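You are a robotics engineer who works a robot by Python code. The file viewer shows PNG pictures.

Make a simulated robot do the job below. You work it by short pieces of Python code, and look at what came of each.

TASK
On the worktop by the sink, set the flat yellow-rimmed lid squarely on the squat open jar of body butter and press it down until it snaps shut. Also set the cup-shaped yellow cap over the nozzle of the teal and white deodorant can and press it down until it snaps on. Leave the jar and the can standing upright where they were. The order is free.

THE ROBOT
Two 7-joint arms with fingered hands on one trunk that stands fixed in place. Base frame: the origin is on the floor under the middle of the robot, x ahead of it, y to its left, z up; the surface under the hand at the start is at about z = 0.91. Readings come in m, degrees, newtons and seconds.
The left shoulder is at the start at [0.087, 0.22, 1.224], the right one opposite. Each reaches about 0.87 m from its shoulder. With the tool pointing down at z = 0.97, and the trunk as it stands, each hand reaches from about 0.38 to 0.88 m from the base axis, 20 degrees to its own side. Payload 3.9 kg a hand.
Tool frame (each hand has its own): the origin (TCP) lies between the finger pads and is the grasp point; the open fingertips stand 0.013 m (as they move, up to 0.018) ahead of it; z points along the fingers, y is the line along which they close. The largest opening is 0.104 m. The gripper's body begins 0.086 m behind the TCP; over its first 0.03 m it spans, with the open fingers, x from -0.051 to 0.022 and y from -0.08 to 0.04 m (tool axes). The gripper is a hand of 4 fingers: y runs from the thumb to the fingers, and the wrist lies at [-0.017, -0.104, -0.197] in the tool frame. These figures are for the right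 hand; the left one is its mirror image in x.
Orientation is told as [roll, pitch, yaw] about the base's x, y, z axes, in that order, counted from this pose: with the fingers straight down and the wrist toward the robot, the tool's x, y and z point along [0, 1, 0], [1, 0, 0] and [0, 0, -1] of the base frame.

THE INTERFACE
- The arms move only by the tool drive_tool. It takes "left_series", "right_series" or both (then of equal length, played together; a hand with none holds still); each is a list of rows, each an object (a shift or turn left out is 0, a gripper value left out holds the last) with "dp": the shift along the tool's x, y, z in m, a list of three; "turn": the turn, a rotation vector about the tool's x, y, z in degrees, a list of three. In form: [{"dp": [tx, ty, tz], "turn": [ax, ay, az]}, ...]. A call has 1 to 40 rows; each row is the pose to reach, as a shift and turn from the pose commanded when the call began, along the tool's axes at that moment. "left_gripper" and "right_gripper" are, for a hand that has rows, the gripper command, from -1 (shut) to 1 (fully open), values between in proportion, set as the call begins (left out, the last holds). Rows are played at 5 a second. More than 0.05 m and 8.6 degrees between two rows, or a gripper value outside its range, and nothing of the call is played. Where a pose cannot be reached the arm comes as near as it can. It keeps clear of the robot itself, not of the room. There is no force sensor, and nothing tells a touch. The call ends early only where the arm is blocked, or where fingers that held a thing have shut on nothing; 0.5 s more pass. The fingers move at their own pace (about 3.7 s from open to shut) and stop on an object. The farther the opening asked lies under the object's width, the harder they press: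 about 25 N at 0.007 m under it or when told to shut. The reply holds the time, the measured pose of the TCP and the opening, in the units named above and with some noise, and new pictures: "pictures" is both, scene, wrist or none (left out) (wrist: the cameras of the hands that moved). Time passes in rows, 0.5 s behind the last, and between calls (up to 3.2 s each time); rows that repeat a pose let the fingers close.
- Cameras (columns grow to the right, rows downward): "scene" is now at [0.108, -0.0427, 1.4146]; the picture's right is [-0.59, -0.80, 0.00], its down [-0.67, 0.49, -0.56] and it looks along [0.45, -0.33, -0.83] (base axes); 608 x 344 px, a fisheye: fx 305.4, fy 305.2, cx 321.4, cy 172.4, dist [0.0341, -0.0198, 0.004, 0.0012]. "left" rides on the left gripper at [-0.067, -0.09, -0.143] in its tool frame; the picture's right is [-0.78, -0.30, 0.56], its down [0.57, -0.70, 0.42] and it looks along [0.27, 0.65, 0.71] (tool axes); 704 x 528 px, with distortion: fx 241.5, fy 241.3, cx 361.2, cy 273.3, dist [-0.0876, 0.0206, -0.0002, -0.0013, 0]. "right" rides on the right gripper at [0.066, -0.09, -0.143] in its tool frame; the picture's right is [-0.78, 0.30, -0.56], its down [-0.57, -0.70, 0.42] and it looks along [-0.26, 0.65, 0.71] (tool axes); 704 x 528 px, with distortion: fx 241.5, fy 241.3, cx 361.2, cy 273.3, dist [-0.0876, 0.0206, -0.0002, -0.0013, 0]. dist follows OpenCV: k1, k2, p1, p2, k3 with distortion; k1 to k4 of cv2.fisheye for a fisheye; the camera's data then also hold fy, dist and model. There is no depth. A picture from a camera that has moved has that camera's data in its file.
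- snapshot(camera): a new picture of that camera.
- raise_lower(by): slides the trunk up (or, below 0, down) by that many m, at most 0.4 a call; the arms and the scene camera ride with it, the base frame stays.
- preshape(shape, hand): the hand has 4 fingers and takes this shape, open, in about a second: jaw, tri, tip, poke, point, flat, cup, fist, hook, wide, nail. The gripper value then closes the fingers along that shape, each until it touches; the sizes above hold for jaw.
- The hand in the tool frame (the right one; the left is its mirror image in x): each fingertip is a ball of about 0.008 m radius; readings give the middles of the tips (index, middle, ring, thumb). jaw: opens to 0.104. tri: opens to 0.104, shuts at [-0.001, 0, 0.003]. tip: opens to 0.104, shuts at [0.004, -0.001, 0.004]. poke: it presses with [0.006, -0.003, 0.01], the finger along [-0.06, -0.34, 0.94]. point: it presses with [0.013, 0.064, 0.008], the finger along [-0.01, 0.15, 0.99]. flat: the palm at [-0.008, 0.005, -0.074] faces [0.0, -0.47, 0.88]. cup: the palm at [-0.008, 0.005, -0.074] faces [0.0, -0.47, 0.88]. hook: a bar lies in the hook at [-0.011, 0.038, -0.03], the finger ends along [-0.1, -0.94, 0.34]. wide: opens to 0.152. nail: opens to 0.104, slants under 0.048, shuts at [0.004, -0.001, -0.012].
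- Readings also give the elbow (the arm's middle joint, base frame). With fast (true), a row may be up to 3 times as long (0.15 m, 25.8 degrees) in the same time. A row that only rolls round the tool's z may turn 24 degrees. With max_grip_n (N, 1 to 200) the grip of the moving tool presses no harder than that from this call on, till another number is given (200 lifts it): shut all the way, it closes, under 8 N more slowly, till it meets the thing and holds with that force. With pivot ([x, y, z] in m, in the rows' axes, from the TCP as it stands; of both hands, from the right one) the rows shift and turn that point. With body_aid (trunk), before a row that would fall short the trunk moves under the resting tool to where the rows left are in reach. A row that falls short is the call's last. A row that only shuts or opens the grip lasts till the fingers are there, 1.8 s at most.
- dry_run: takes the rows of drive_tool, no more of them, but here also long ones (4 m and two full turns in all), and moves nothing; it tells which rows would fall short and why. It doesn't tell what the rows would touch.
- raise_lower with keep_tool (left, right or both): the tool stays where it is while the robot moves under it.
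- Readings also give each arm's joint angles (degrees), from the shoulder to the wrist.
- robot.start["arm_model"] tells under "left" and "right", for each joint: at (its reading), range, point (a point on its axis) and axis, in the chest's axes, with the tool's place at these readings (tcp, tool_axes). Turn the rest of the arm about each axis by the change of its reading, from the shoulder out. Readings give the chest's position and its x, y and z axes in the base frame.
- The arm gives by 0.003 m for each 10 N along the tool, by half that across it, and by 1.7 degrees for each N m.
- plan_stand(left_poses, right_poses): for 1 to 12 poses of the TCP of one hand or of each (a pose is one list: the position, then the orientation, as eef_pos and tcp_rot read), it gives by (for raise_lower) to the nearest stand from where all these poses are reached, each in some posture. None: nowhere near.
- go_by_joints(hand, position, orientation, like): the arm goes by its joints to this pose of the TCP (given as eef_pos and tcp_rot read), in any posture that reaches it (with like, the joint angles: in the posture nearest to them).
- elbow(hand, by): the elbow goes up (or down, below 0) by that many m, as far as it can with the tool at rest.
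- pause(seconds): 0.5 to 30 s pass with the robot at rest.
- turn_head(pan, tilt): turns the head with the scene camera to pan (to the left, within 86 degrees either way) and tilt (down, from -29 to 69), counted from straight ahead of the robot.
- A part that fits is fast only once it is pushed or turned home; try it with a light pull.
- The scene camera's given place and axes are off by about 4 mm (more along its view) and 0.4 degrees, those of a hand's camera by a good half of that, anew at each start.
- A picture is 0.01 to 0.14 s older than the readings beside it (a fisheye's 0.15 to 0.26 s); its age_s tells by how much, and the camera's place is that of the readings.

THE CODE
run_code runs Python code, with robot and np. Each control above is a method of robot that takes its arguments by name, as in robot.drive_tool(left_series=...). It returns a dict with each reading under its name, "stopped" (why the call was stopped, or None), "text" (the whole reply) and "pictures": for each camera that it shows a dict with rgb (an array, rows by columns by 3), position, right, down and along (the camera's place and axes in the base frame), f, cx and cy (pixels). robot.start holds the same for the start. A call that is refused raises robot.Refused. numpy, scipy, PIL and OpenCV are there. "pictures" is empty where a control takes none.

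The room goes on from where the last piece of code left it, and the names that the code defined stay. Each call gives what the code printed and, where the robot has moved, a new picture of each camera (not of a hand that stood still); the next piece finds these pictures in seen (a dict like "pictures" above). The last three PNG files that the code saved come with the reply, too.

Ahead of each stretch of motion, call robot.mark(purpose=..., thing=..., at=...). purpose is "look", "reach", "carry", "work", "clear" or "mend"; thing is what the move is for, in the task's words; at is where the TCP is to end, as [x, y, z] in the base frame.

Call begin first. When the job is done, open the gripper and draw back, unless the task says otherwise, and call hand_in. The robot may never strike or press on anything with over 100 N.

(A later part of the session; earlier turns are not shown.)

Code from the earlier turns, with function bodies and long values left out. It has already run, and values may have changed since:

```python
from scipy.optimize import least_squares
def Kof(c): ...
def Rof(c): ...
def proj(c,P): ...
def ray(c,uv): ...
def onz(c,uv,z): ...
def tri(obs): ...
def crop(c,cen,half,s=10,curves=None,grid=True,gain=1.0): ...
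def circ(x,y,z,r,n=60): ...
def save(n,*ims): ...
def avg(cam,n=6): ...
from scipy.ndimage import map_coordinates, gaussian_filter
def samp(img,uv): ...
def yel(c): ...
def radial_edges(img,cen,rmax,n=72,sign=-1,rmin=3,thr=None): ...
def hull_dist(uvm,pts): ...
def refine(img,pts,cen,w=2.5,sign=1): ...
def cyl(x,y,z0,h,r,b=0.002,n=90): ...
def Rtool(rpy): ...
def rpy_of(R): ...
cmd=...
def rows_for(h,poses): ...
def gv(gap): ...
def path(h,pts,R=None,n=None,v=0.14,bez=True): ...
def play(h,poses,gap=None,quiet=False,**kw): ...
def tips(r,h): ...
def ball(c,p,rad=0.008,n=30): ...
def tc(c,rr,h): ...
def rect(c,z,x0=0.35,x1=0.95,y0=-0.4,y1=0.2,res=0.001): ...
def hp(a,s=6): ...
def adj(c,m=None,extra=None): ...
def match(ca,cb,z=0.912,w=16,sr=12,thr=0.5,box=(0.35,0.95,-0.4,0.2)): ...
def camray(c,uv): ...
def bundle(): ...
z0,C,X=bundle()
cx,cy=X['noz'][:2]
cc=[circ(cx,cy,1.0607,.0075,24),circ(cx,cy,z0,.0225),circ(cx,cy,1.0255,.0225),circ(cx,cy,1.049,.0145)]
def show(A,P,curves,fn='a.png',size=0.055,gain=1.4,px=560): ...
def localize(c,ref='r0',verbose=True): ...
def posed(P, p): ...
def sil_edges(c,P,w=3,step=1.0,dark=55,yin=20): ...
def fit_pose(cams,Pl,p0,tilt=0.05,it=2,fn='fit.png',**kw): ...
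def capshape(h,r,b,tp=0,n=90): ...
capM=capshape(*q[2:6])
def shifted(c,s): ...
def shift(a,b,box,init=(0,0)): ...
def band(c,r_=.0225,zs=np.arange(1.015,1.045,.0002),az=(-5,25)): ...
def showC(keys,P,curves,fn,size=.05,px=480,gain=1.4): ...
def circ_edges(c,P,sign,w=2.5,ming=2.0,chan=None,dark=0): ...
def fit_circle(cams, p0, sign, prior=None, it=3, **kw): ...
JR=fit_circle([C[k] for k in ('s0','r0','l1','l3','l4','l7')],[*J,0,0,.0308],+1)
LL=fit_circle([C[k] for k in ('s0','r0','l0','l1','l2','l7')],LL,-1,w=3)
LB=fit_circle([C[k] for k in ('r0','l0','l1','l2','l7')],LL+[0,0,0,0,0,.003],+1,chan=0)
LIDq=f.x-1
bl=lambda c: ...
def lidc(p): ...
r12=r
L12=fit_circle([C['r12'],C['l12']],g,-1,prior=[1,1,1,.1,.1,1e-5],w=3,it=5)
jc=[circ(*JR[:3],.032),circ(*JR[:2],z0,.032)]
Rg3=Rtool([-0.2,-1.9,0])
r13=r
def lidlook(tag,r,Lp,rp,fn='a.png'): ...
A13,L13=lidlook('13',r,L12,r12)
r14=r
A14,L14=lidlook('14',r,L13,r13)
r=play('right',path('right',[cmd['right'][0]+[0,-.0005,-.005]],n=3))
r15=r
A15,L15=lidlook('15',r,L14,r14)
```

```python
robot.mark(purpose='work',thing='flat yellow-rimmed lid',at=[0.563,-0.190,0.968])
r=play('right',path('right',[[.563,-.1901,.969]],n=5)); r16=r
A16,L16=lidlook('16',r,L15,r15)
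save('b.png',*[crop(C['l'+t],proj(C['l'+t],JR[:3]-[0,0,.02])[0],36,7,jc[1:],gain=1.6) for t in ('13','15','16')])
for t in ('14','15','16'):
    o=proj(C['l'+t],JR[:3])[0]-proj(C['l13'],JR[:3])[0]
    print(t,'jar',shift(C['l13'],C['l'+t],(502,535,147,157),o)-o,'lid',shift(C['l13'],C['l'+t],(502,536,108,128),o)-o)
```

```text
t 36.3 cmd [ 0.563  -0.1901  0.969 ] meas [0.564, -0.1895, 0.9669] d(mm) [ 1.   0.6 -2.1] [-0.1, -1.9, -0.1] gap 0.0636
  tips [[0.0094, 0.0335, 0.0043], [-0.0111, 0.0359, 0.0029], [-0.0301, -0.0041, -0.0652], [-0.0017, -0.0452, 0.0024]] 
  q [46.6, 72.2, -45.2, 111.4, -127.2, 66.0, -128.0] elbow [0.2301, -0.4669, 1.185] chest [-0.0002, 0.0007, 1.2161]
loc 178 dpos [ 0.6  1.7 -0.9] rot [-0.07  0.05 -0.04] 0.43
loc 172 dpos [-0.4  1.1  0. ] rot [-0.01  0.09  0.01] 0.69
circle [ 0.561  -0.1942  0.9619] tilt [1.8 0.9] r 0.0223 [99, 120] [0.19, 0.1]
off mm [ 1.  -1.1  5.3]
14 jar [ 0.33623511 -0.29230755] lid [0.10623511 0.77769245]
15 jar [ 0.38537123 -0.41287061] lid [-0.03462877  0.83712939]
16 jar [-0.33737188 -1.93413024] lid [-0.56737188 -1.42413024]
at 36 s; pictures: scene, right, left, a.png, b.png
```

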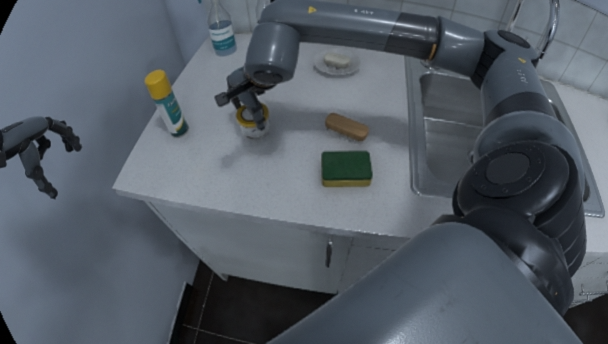

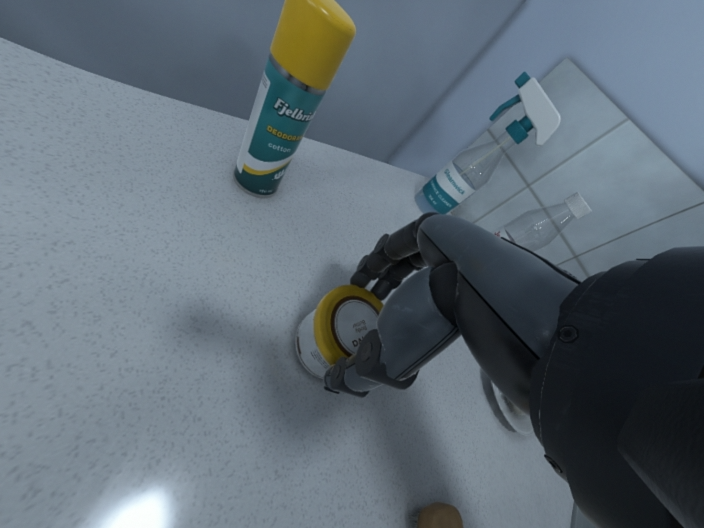

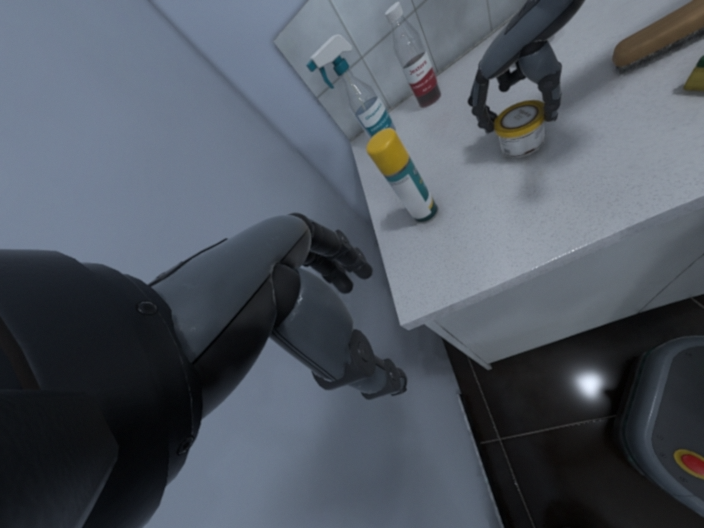

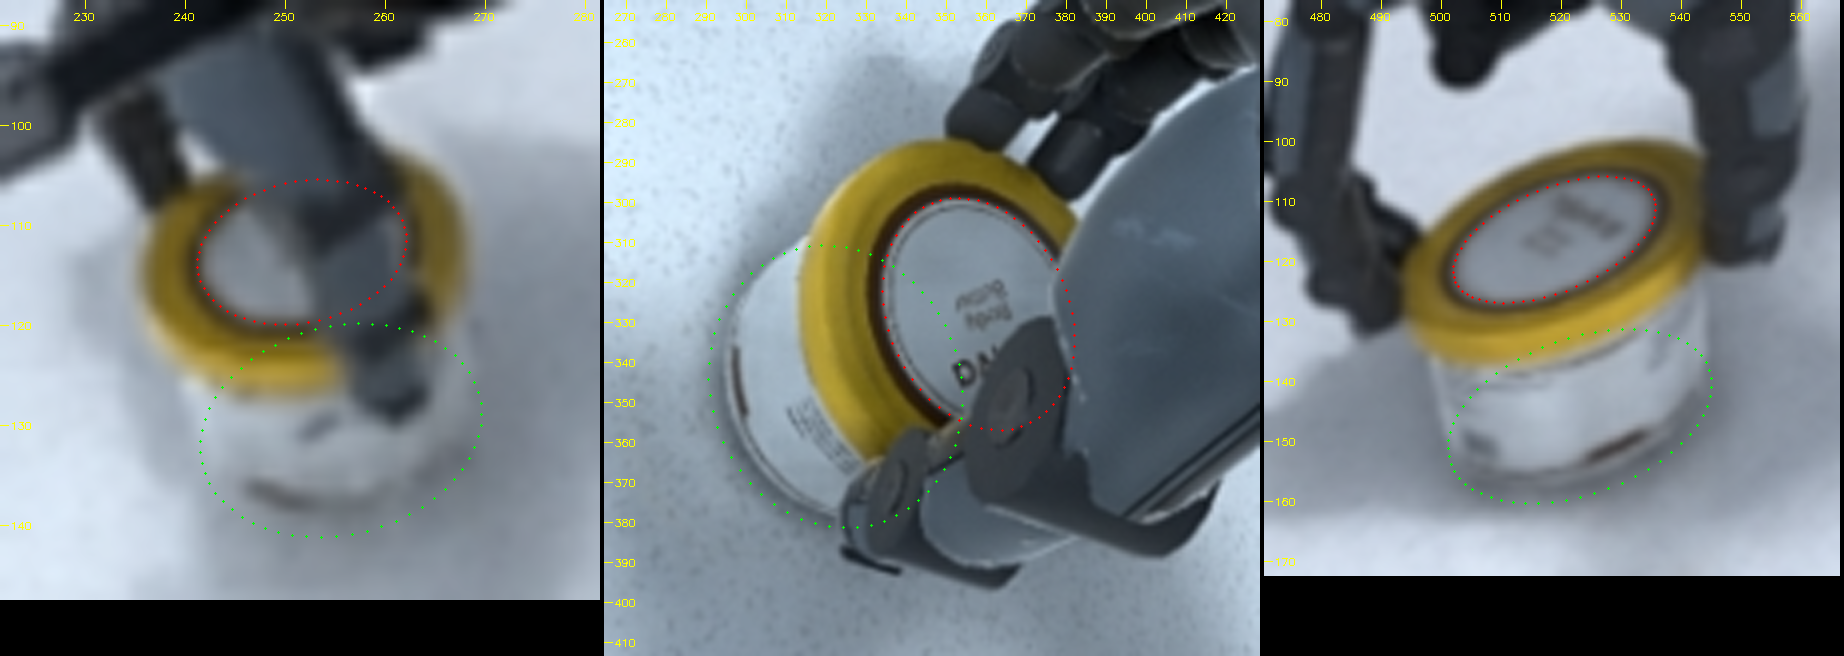

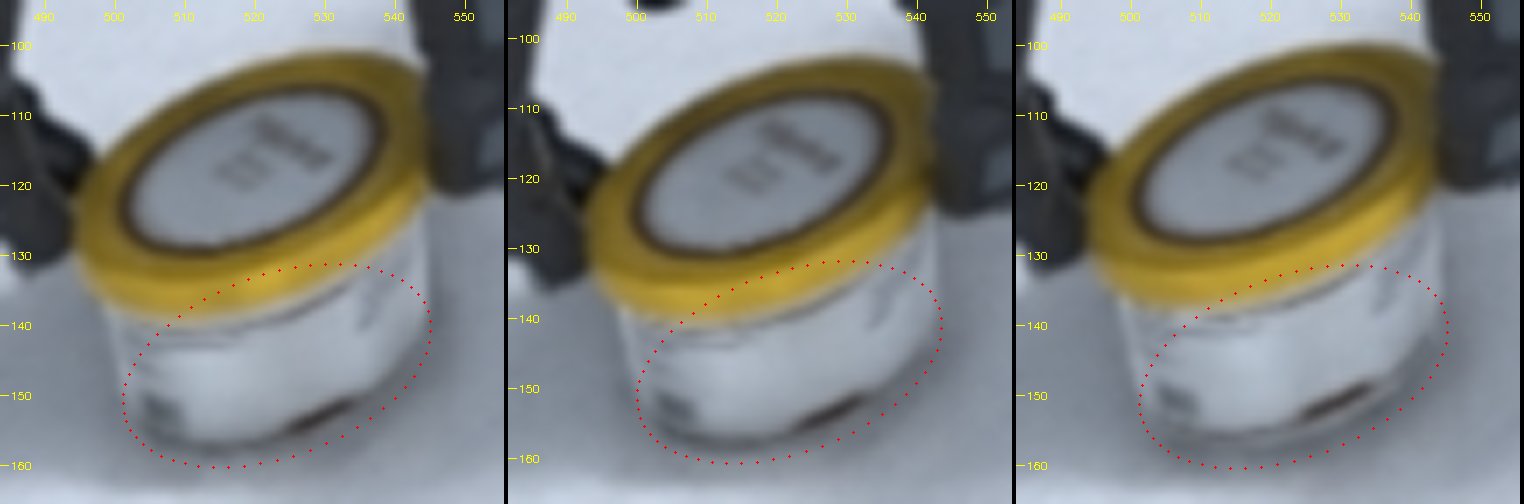

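```python
robot.mark(purpose='carry',thing='jar of body butter',at=[0.563,-0.190,0.963])
r=play('right',path('right',[[.563,-.1901,.9643]],n=3),quiet=True)
robot.mark(purpose='clear',thing='flat yellow-rimmed lid',at=[0.49,-0.27,1.10])
r=play('right',[tuple(cmd['right'])],gap=0.104)
ps=path('right',[[.563,-.1901,1.05],[.49,-.27,1.10]],v=0.13)
d=robot.dry_run(right_series=rows_for('right',ps)); print(d['text'])
if 'every row' in d['text'] and r['right_finger_gap']>0.09:
    r=play('right',ps)
    A17={k:dict(avg(k,10),name=k) for k in ('scene','right','left')}
    C['r17']=localize(A17['right']); C['l17']=localize(A17['left']); C['s17']=adj(A17['scene'])
    L17=fit_circle([C['r17'],C['l17']],np.r_[L15[:3],0,0,LL[5]],-1,prior=[1,1,1,.1,.1,1e-5],w=3,it=5); print('off mm',((L17-JR)[:3]*1000).round(1))
    showC(['s17','r17','l17'],JR[:3]-[0,0,.02],[],'a.png',size=.06,px=600,gain=1.3)
    showC(['s17','r17','l17'],[cx,cy,1.0],[cc[1]],'b.png',size=.1,px=600,gain=1.3)
```

```text
t 37.3 cmd [ 0.563  -0.1901  0.9643] meas [0.5635, -0.1897, 0.963] d(mm) [ 0.5  0.4 -1.3] [-0.1, -2.0, 0.1] gap 0.0636
t 38.9 cmd [ 0.563  -0.1901  0.9643] meas [0.5635, -0.1881, 0.962] d(mm) [ 0.5  2.  -2.3] [-0.1, -2.0, -0.1] gap 0.1008
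  tips [[0.0131, 0.0591, 0.0039], [-0.0104, 0.0607, 0.0041], [-0.0297, -0.0067, -0.0543], [-0.0004, -0.0603, -0.0001]] 
  q [46.3, 72.1, -45.5, 111.3, -127.7, 65.6, -127.8] elbow [0.2344, -0.4682, 1.1807] chest [-0.0003, 0.0007, 1.2162]
every row is in reach
right fingertips at the last pose, as now bent (base frame): [[0.549, -0.258, 1.098], [0.55, -0.281, 1.097], [0.481, -0.299, 1.153], [0.43, -0.27, 1.096]]
t 41.0 cmd [ 0.49 -0.27  1.1 ] meas [0.4901, -0.2697, 1.0984] d(mm) [ 0.1  0.3 -1.6] [0.0, -2.1, 0.2] gap 0.1008
  tips [[0.0131, 0.0591, 0.0039], [-0.0104, 0.0607, 0.0041], [-0.0297, -0.0067, -0.0543], [-0.0004, -0.0603, -0.0001]] 
  q [40.4, 108.6, -30.6, 122.6, -93.5, 56.7, -139.5] elbow [0.108, -0.4941, 1.3143] chest [-0.0002, 0.0007, 1.2162]
loc 320 dpos [-0.8 -1.1 -0.2] rot [0.03 0.05 0.06] 0.7
loc 240 dpos [-0.4  1.2  0.1] rot [-0.    0.11  0.01] 0.6
circle [ 0.5609 -0.195   0.9586] tilt [1.1 0.2] r 0.0224 [120, 120] [0.1, 0.1]
off mm [ 0.9 -1.8  2. ]
at 41 s; pictures: scene, right, a.png, b.png
```

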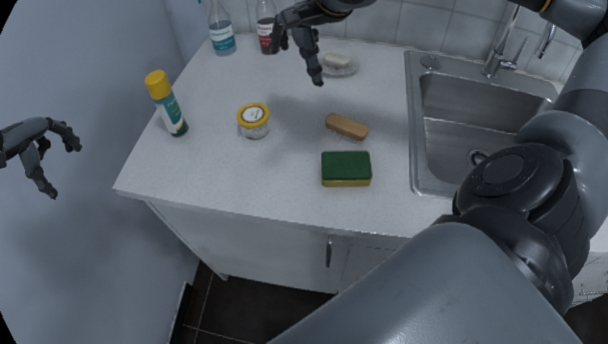

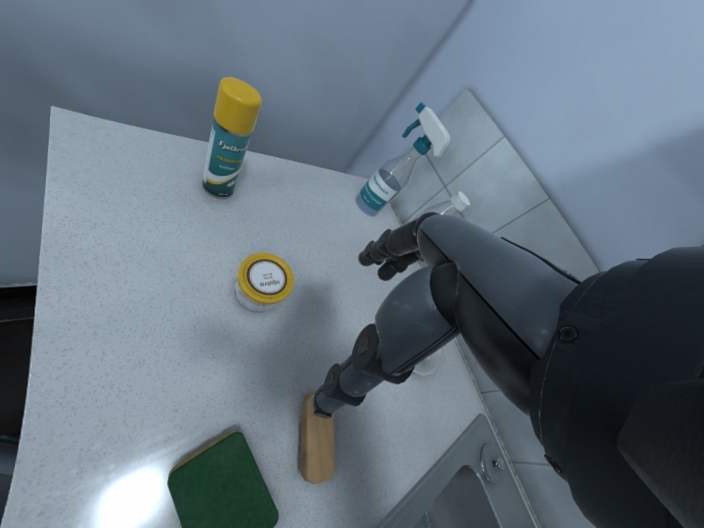

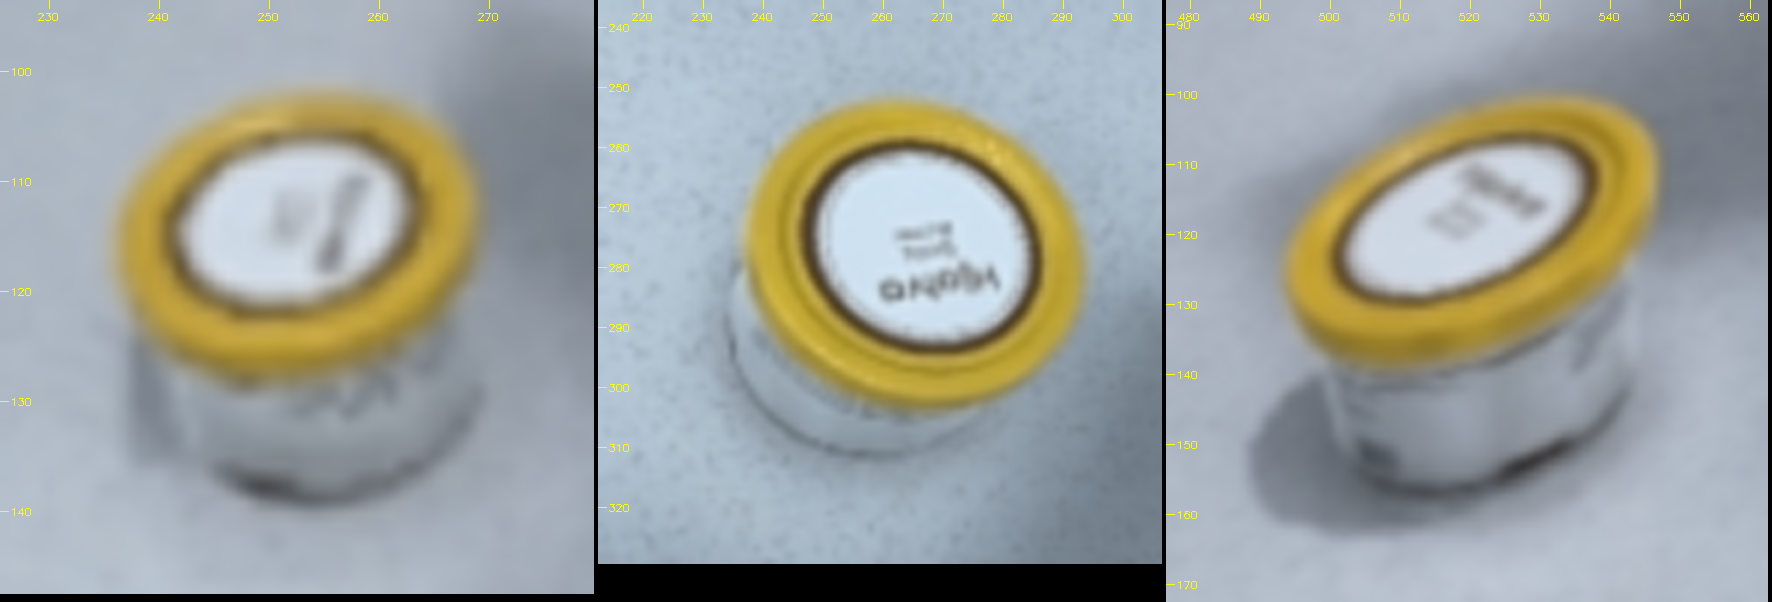

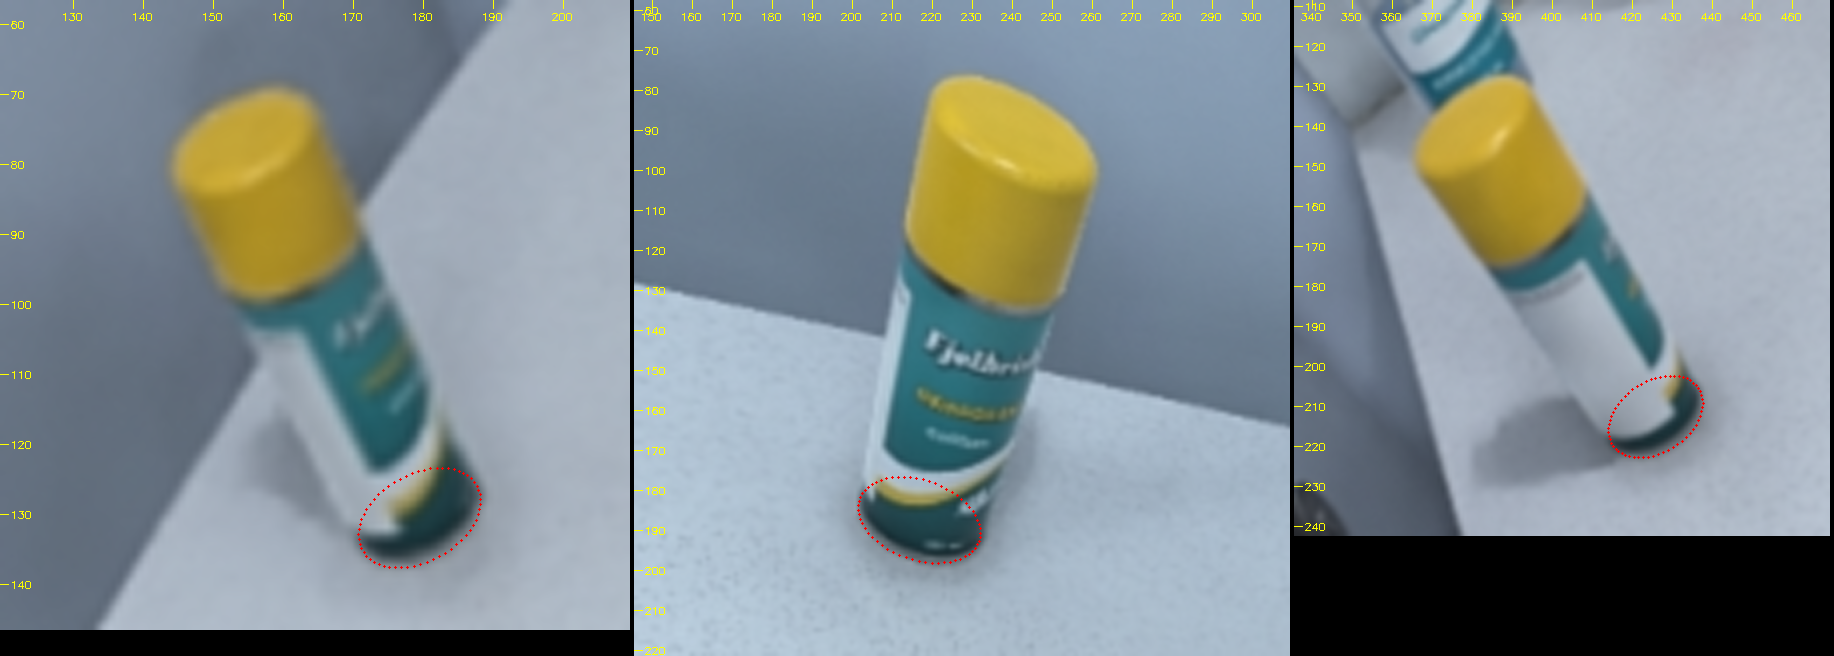

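```python
pr=[1,1,1,.1,.1,1]
print('outer edge of brown ring'); fit_circle([C['r17'],C['l17']],np.r_[L17[:3],0,0,LB[5]],+1,prior=pr,chan=0,it=4)
print('same, lid flat on the top'); fit_circle([C['r0'],C['l7']],LB,+1,prior=pr,chan=0,it=4); fit_circle([C['r0'],C['l7']],LL,-1,prior=pr,it=4)
def ridge(c,P,w=2):
    q=proj(c,P); tg=np.roll(q,-1,0)-np.roll(q,1,0); n=np.c_[tg[:,1],-tg[:,0]]; n/=np.linalg.norm(n,axis=1,keepdims=True)
    ss=np.arange(-w,w+.01,.05); U=q[:,None]+ss[None,:,None]*n[:,None]; I=samp(gaussian_filter(c['rgb'][...,0].astype(float),.6),U)
    return U[np.arange(len(q)),I.argmin(1)]
def fit_ridge(cams,p):
    p=np.array(p,float)
    for _ in range(3):
        ed=[ridge(c,posed(circ(0,0,0,p[5],120),p)) for c in cams]
        p=least_squares(lambda d:np.concatenate([hull_dist(proj(c,posed(circ(0,0,0,d[5]-1,180),d-1)),e) for c,e in zip(cams,ed)])/.2,p+1,x_scale=[.001]*3+[.02]*2+[.001],diff_step=2e-5,loss='soft_l1').x-1
    print('ridge',p[:3].round(4),np.degrees(p[3:5]).round(2),p[5].round(4)); return p
fit_ridge([C['r17'],C['l17']],np.r_[L17[:3],0,0,.024]); fit_ridge([C['r0'],C['l7']],np.r_[LL[:3],0,0,.024])
lidM=capshape(LIDq[2],LIDq[3],.0015)
fit_pose([C['r17'],C['l17']],lidM,np.r_[L17[:2],L17[2]-.0074,0,0],tilt=.2,dark=0,fn='c.png')
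fit_pose([C['r17'],C['l17'],C['r8'],C['r12']],capM,[cx,cy,1.030,0,0],tilt=.2,dark=60,fn='b.png')
```

```text
outer edge of brown ring
circle [ 0.561  -0.1948  0.9586] tilt [-1.  -0.6] r 0.0254 [120, 120] [0.1, 0.1]
same, lid flat on the top
circle [ 0.4635 -0.0514  0.9149] tilt [-0.2 -0.4] r 0.0254 [120, 120] [0.09, 0.09]
circle [ 0.4635 -0.0514  0.9148] tilt [-0.3  0.3] r 0.0225 [120, 120] [0.1, 0.1]
ridge [ 0.5609 -0.1949  0.9586] [-0.1   0.01] 0.0239
ridge [ 0.4635 -0.0514  0.9148] [-0.21 -0.16] 0.0239
pose [ 0.561  -0.195   0.9512] tilt [1.7 1.2] [160, 112] res 0.17200000000000001
pose [ 0.6771 -0.0444  1.0307] tilt [0.1 0.5] [165, 130, 183, 259] res 0.2
at 41 s; pictures: c.png, b.png
```

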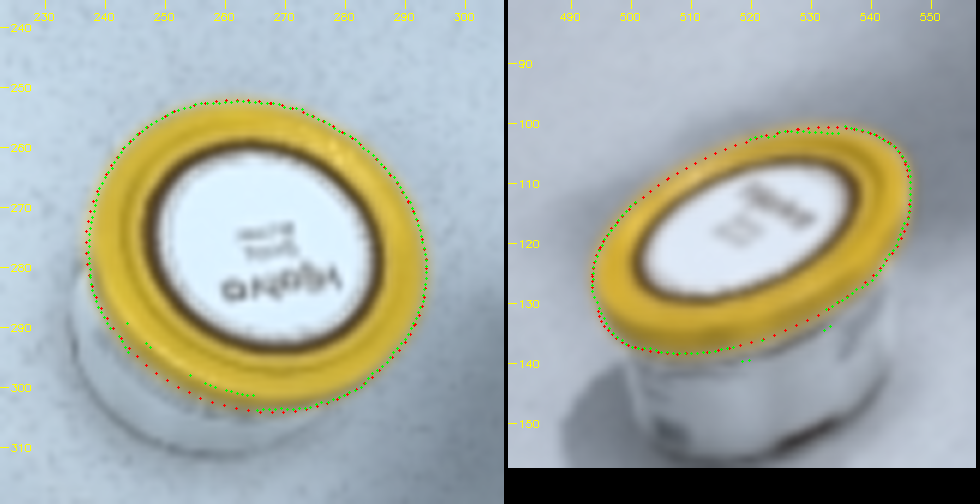

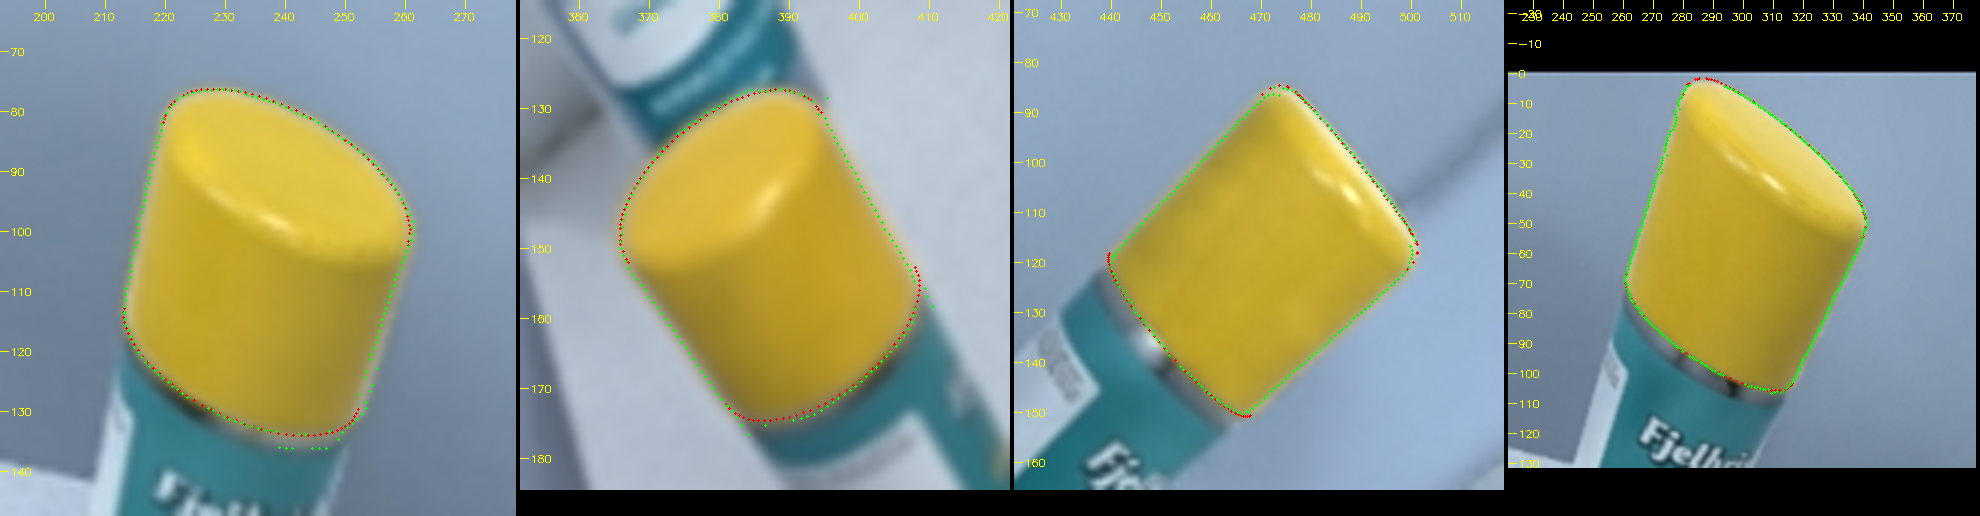

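Request:
hand_in()

```text
Handed in.
```

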